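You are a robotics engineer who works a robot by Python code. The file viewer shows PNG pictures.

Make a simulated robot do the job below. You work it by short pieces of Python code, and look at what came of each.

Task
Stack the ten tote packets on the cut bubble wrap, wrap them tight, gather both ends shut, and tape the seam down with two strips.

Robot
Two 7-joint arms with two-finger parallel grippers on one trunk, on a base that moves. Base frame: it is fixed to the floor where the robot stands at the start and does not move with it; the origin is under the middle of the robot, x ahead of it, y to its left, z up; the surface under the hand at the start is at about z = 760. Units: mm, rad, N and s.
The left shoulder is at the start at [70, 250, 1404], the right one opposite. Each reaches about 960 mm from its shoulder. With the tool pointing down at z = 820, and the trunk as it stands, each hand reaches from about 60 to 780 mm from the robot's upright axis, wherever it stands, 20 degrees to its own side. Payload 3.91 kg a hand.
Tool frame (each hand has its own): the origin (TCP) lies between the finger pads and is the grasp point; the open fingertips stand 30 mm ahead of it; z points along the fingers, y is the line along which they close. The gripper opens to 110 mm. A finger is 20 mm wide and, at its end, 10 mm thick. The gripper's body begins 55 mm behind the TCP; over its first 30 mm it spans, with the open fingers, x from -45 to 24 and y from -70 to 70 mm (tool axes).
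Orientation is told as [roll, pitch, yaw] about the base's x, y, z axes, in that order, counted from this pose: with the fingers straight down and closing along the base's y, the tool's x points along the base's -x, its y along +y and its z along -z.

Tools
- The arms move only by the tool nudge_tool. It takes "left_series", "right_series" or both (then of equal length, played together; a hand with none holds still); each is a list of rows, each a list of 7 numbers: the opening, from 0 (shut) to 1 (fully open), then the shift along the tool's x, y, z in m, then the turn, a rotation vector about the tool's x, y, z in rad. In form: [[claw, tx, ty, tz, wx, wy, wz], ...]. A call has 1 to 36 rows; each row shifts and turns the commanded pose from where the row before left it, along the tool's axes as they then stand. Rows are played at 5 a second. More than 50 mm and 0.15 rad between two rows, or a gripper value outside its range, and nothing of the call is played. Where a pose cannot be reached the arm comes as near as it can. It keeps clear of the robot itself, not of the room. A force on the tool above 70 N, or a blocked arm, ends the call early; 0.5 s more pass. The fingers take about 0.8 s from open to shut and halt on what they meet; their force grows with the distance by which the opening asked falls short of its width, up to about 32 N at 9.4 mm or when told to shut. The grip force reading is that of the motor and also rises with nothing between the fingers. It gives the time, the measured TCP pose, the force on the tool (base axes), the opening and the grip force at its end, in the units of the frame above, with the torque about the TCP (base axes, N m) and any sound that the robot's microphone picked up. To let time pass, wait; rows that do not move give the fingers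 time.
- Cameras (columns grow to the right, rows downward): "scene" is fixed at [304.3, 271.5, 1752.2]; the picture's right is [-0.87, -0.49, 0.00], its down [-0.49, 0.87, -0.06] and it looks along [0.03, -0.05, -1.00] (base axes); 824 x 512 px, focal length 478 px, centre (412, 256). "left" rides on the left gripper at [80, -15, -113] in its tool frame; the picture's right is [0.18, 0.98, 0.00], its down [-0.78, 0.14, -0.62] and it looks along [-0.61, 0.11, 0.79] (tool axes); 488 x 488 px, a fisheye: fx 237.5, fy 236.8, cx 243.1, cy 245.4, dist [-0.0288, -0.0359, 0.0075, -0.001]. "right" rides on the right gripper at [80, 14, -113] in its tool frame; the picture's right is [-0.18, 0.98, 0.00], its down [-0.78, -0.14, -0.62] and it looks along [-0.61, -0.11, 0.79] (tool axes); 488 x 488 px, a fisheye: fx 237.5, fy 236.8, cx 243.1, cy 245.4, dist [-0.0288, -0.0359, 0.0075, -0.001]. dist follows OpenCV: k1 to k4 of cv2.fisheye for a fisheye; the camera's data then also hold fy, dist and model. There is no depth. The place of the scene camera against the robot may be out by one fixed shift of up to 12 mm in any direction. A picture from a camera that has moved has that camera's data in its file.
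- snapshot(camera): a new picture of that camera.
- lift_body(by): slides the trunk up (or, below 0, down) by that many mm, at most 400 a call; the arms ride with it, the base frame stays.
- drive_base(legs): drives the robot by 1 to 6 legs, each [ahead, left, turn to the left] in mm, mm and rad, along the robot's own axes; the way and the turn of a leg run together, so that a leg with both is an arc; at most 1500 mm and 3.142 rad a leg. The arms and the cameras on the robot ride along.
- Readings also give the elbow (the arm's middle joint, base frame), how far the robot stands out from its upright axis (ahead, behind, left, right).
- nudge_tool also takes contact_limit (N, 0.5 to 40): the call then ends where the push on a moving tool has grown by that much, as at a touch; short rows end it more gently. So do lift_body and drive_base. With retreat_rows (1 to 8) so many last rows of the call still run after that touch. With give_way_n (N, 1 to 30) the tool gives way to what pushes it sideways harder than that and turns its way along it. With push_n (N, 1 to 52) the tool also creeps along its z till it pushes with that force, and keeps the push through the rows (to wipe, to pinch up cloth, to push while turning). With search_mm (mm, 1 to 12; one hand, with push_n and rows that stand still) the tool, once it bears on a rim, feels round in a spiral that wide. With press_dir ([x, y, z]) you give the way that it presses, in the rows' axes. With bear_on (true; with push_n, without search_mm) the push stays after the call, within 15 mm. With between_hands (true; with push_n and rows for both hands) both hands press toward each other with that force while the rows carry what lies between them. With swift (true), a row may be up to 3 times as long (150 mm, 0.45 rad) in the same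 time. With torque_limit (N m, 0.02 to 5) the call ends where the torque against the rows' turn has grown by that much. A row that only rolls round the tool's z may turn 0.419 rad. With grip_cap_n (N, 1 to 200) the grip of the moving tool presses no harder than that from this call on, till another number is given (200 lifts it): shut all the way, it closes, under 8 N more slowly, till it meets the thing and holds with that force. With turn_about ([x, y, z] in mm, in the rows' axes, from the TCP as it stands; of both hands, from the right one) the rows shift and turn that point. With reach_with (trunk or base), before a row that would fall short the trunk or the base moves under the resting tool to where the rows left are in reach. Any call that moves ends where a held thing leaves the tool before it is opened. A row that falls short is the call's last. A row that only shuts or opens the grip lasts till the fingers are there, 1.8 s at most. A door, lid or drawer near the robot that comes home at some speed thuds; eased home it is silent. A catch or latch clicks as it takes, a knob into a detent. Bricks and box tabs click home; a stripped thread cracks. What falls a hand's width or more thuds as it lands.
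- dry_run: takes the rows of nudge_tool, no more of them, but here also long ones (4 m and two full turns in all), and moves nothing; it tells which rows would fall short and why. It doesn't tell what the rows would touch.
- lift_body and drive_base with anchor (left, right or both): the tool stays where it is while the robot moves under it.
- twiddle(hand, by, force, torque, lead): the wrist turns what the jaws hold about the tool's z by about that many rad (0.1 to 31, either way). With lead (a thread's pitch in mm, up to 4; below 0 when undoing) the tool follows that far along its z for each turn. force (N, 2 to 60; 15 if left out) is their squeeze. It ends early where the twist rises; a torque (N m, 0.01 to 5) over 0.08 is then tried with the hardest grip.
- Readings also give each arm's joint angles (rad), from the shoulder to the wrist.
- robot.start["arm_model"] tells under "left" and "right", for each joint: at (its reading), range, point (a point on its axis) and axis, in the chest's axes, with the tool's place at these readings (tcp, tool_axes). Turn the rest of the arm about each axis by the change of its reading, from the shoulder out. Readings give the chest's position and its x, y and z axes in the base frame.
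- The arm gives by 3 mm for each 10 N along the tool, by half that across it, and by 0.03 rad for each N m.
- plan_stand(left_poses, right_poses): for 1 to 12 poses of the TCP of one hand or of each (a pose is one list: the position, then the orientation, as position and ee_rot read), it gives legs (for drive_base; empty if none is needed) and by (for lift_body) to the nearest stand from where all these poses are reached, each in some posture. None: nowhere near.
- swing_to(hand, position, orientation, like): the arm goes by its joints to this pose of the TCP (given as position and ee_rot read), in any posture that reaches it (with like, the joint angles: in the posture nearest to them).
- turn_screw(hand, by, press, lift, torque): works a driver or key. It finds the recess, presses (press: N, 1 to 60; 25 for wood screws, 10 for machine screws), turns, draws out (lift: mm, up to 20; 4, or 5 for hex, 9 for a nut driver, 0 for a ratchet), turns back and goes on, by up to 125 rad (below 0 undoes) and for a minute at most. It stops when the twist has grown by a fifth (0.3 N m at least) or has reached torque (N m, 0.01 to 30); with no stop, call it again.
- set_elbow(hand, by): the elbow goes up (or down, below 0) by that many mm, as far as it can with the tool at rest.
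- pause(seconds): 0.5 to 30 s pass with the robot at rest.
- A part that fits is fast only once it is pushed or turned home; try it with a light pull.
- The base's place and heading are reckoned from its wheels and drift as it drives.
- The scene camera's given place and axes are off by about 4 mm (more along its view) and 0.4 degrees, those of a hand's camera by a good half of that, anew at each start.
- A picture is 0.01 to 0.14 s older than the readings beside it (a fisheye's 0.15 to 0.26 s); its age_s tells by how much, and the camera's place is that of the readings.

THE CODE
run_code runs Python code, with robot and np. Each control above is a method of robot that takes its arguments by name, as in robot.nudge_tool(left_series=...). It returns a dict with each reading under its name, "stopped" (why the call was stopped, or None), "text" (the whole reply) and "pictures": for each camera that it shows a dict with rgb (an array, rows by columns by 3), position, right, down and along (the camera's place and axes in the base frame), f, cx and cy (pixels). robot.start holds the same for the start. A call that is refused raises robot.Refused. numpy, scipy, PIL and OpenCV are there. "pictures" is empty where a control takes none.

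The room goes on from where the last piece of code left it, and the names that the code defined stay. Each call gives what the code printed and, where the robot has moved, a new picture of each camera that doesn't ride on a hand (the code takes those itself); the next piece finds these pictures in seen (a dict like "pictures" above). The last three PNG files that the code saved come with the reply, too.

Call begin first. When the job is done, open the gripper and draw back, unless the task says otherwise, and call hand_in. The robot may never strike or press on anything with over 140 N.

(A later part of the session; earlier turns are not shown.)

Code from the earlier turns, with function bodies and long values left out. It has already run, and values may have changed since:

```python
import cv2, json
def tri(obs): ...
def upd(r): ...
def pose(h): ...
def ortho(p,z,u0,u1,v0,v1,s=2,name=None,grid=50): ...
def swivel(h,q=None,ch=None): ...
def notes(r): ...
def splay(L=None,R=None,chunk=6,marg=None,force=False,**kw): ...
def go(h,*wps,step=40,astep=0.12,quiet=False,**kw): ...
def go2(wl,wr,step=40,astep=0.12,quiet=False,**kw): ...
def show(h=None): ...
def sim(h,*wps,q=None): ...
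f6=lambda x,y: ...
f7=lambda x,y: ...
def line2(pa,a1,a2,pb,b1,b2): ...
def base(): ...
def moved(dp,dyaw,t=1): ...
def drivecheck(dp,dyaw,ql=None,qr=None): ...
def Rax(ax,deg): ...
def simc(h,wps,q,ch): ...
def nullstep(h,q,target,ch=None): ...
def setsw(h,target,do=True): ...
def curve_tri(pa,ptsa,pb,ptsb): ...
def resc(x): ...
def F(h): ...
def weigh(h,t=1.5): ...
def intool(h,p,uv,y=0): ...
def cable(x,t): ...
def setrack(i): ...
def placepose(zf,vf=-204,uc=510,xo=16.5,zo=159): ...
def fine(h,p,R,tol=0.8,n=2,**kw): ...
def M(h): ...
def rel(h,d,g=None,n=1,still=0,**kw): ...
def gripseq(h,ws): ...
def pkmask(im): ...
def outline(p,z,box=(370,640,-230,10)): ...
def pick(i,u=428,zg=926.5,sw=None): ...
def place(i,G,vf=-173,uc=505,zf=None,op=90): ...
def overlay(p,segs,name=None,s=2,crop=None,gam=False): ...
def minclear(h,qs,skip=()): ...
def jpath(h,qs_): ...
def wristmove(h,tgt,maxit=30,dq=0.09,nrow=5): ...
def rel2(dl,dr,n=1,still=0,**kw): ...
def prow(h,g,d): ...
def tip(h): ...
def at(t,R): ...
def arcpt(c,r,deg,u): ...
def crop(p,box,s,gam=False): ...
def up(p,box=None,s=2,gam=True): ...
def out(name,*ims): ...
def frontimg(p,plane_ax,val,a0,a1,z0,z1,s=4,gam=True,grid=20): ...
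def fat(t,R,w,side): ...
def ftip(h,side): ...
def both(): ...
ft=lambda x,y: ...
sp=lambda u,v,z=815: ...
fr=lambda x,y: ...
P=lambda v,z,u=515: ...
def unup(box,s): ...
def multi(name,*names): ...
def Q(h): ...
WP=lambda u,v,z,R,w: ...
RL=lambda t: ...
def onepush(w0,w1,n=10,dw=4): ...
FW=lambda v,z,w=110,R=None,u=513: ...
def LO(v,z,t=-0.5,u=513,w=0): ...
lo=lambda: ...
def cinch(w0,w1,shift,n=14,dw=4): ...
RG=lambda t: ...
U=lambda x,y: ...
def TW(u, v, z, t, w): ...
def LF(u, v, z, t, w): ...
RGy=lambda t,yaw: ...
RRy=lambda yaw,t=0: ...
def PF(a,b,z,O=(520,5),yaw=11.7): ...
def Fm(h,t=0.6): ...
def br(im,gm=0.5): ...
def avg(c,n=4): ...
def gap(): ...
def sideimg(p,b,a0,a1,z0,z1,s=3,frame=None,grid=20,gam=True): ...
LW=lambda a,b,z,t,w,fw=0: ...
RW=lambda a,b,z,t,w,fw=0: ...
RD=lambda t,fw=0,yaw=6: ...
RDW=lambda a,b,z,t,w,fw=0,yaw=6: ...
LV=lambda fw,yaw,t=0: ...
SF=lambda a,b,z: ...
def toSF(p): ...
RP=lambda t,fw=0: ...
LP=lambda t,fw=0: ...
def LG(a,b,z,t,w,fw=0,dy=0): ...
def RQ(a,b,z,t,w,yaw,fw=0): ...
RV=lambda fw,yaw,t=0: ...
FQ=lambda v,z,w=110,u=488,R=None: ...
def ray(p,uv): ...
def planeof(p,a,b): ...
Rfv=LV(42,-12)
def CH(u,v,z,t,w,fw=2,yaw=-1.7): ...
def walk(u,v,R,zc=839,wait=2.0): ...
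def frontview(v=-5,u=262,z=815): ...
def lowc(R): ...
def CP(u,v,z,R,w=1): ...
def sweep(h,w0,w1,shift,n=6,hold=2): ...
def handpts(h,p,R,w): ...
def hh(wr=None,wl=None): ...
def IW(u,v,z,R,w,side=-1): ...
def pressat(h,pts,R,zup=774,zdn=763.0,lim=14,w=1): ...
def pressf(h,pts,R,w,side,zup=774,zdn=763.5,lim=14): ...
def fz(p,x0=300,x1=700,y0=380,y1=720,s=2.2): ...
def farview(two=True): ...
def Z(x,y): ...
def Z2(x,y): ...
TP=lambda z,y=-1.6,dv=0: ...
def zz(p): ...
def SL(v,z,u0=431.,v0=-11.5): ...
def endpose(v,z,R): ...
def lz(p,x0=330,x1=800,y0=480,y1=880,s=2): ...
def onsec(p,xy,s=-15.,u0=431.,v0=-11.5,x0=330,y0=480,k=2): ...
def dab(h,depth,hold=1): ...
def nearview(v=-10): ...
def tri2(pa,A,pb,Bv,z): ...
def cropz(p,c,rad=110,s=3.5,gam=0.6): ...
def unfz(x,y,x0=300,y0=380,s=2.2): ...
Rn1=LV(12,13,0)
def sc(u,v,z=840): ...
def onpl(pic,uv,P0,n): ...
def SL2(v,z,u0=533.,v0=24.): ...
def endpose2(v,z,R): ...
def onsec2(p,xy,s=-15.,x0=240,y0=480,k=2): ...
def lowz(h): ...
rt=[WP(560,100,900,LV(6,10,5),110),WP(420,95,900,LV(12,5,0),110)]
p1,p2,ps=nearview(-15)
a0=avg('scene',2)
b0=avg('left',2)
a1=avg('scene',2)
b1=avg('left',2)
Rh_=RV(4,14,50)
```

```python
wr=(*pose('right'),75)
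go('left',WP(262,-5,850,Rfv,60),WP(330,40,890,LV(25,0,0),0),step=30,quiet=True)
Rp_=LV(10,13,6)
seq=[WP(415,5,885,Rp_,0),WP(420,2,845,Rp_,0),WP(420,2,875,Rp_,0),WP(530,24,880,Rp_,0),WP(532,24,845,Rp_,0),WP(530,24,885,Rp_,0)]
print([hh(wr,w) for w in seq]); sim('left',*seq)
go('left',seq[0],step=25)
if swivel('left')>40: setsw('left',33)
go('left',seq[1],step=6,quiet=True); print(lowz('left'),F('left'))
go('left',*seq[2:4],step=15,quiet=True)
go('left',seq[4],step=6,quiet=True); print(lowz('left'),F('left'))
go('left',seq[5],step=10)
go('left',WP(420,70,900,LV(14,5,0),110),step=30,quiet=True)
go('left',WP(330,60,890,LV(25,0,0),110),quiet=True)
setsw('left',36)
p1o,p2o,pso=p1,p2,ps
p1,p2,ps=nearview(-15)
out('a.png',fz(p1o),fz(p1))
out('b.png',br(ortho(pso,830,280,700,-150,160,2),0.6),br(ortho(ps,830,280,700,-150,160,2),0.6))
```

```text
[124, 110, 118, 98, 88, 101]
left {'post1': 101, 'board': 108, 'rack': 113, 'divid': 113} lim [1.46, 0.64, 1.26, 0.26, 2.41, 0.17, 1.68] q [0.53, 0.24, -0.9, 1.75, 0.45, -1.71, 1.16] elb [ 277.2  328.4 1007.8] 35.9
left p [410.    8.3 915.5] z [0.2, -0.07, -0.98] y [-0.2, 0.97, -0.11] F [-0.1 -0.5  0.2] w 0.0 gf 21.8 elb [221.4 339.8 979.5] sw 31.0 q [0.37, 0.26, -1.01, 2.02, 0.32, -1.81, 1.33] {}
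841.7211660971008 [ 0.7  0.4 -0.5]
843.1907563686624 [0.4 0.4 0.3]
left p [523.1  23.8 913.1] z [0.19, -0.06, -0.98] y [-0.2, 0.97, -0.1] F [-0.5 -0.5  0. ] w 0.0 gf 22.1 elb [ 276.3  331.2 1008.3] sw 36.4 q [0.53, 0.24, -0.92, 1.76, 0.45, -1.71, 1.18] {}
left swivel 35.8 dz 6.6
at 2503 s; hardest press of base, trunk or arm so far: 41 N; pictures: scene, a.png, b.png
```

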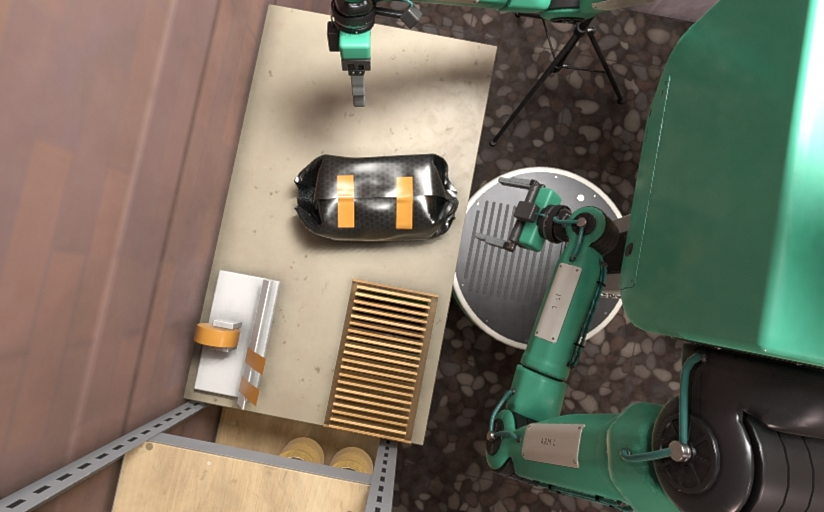

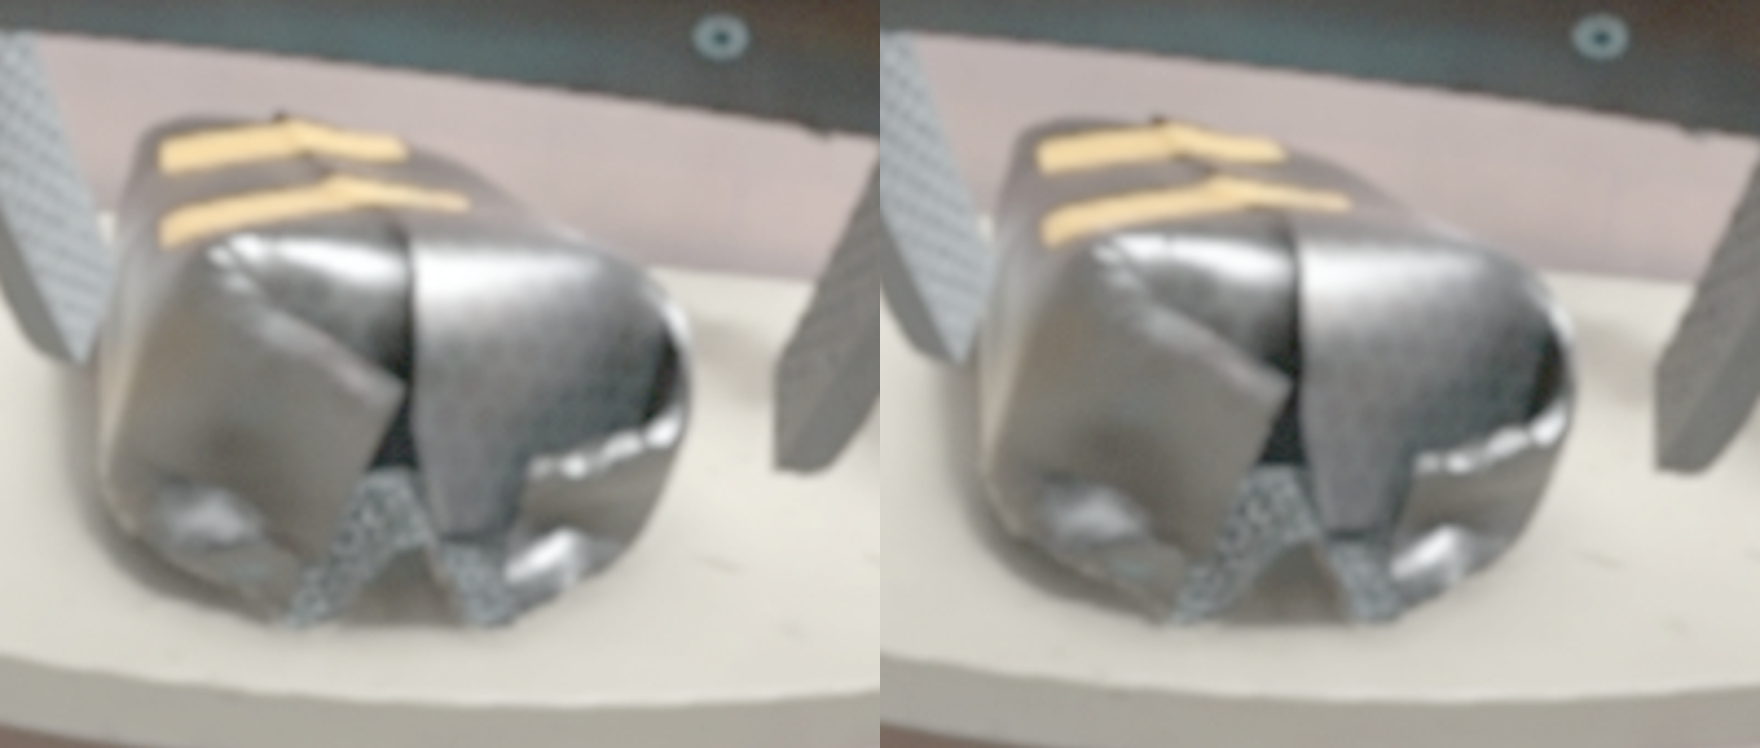

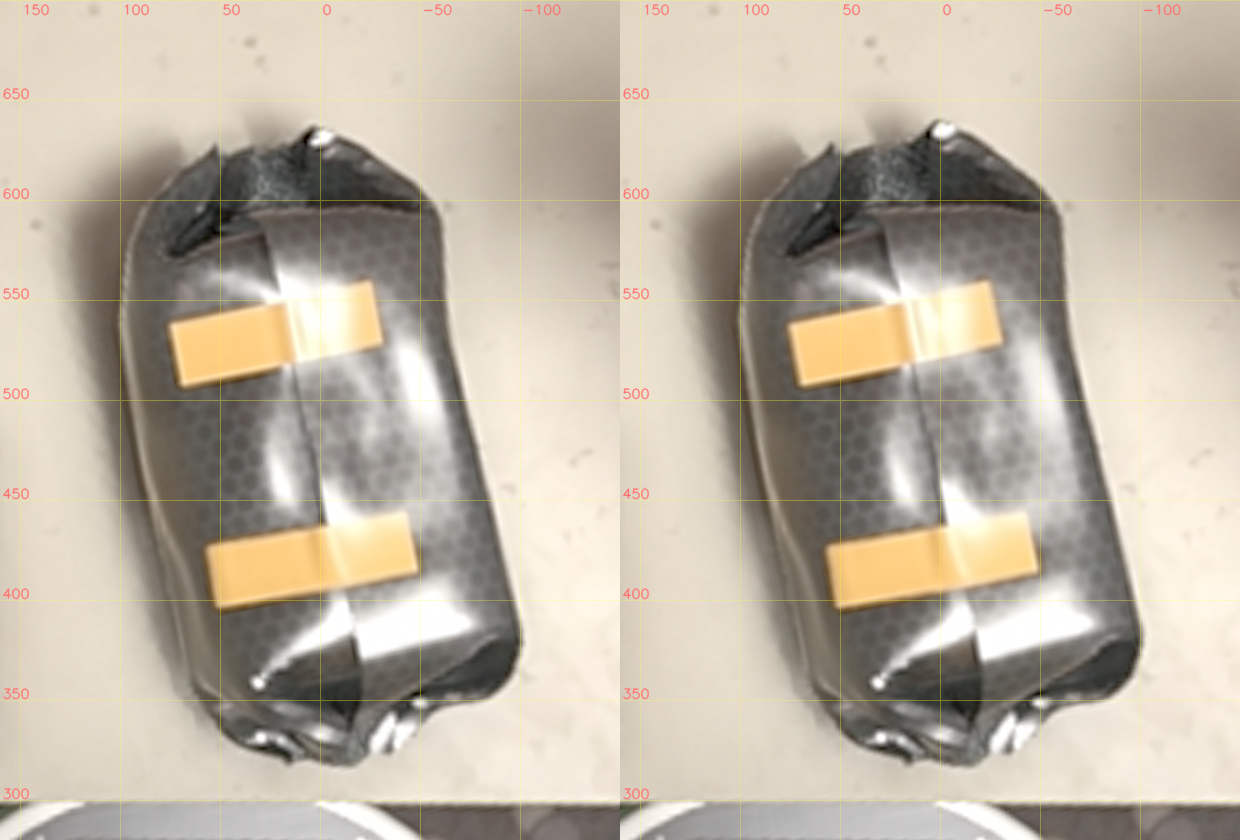

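```python
w=WP(255,20,880,Rfv,110); sim('left',w)
go('left',w)
gripseq('right',[110,110,110])
upd(robot.pause(seconds=5))
show()
ps=avg('scene',2)
s0=robot.start['pictures']['scene']['rgb'].astype(np.uint8)
out('a.png',cv2.resize(s0[:460,170:680],None,fx=1.7,fy=1.7),cv2.resize(ps['rgb'].astype(np.uint8)[:460,170:680],None,fx=1.7,fy=1.7))
out('b.png',br(ortho(ps,830,280,700,-150,160,2),0.6),fz(avg('left',2)))
```

```text
left {} lim [1.38, 0.78, 0.82, 0.23, 2.19, 0.33, 1.46] q [0.26, 0.48, -1.69, 2.28, -0.52, -1.68, 1.39] elb [160.6 413.8 988.6] 21.7
left p [237.3  23.1 902.9] z [0.65, -0.14, -0.74] y [0.21, 0.98, -0.0] F [-0.4 -0.7 -0.1] w 109.8 gf 0.0 elb [163.6 417.  985.2] sw 21.5 q [0.26, 0.47, -1.69, 2.28, -0.52, -1.68, 1.39] {}
left p [237.1  23.1 902.7] z [0.65, -0.14, -0.74] y [0.21, 0.98, -0.0] F [0.3 0.6 0.2] w 109.8 gf 0.0 elb [163.6 417.  985.2] sw 21.6 q [0.26, 0.47, -1.69, 2.28, -0.52, -1.69, 1.39] {}
right p [ 542.5 -185.6  926.9] z [-0.04, 0.43, -0.9] y [-0.22, 0.88, 0.43] F [ 0.   0.6 -0.2] w 109.5 gf 0.1 elb [ 210.3 -374.4  989.9] sw 25.6 q [0.33, 0.33, -0.28, 1.71, 0.87, -1.79, 0.22] {'soft': 49, 'cable': 62}
at 2510 s; hardest press of base, trunk or arm so far: 41 N; pictures: scene, a.png, b.png
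```

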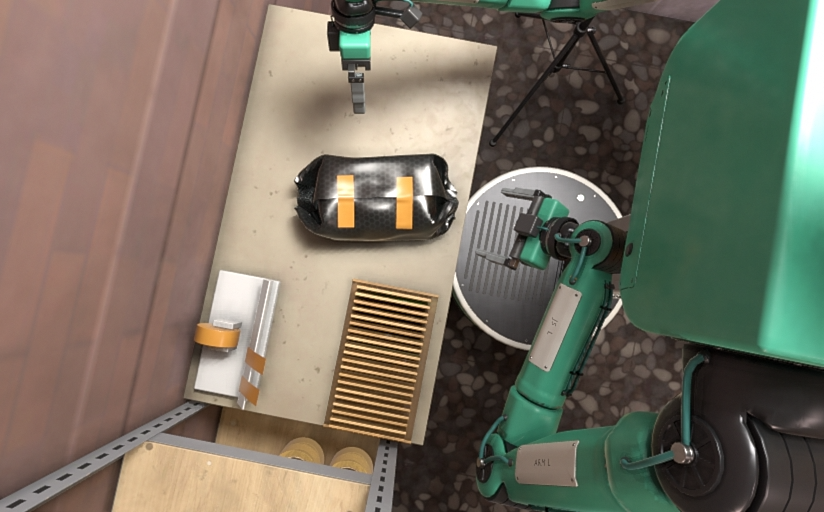

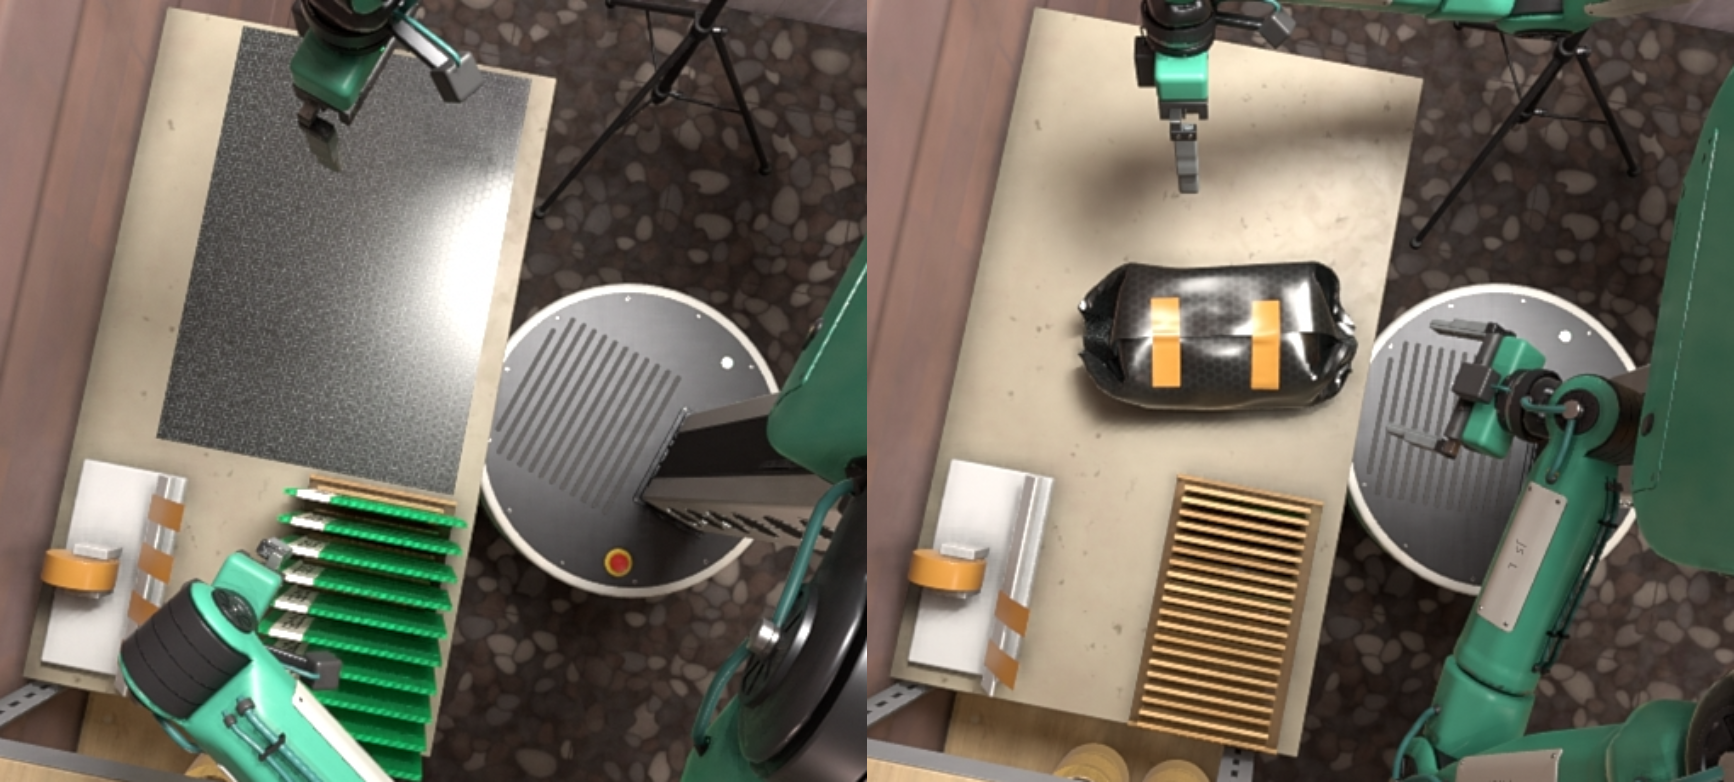

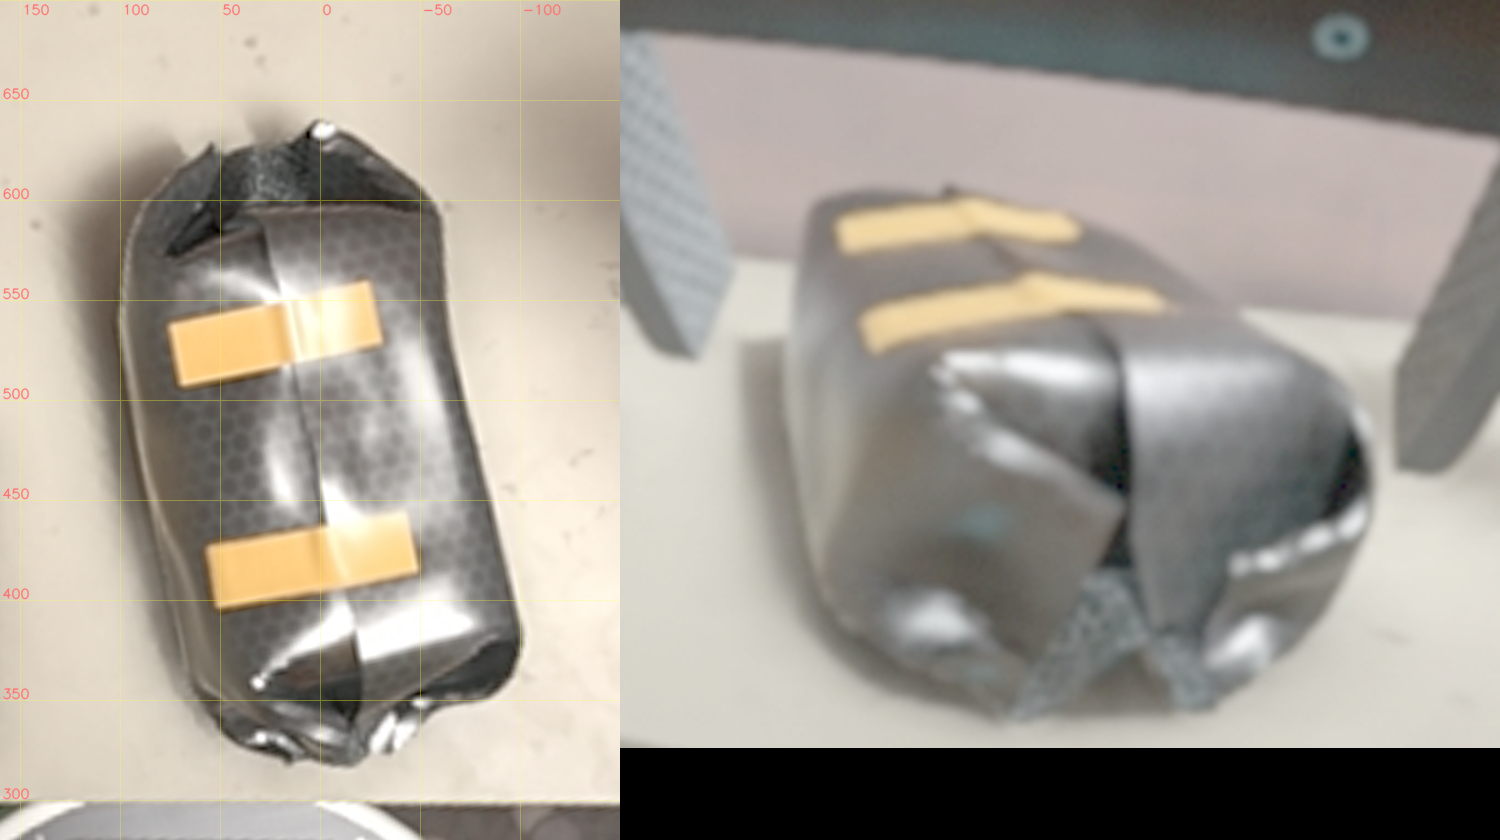

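Request:
hand_in()

```text
Handed in.
```

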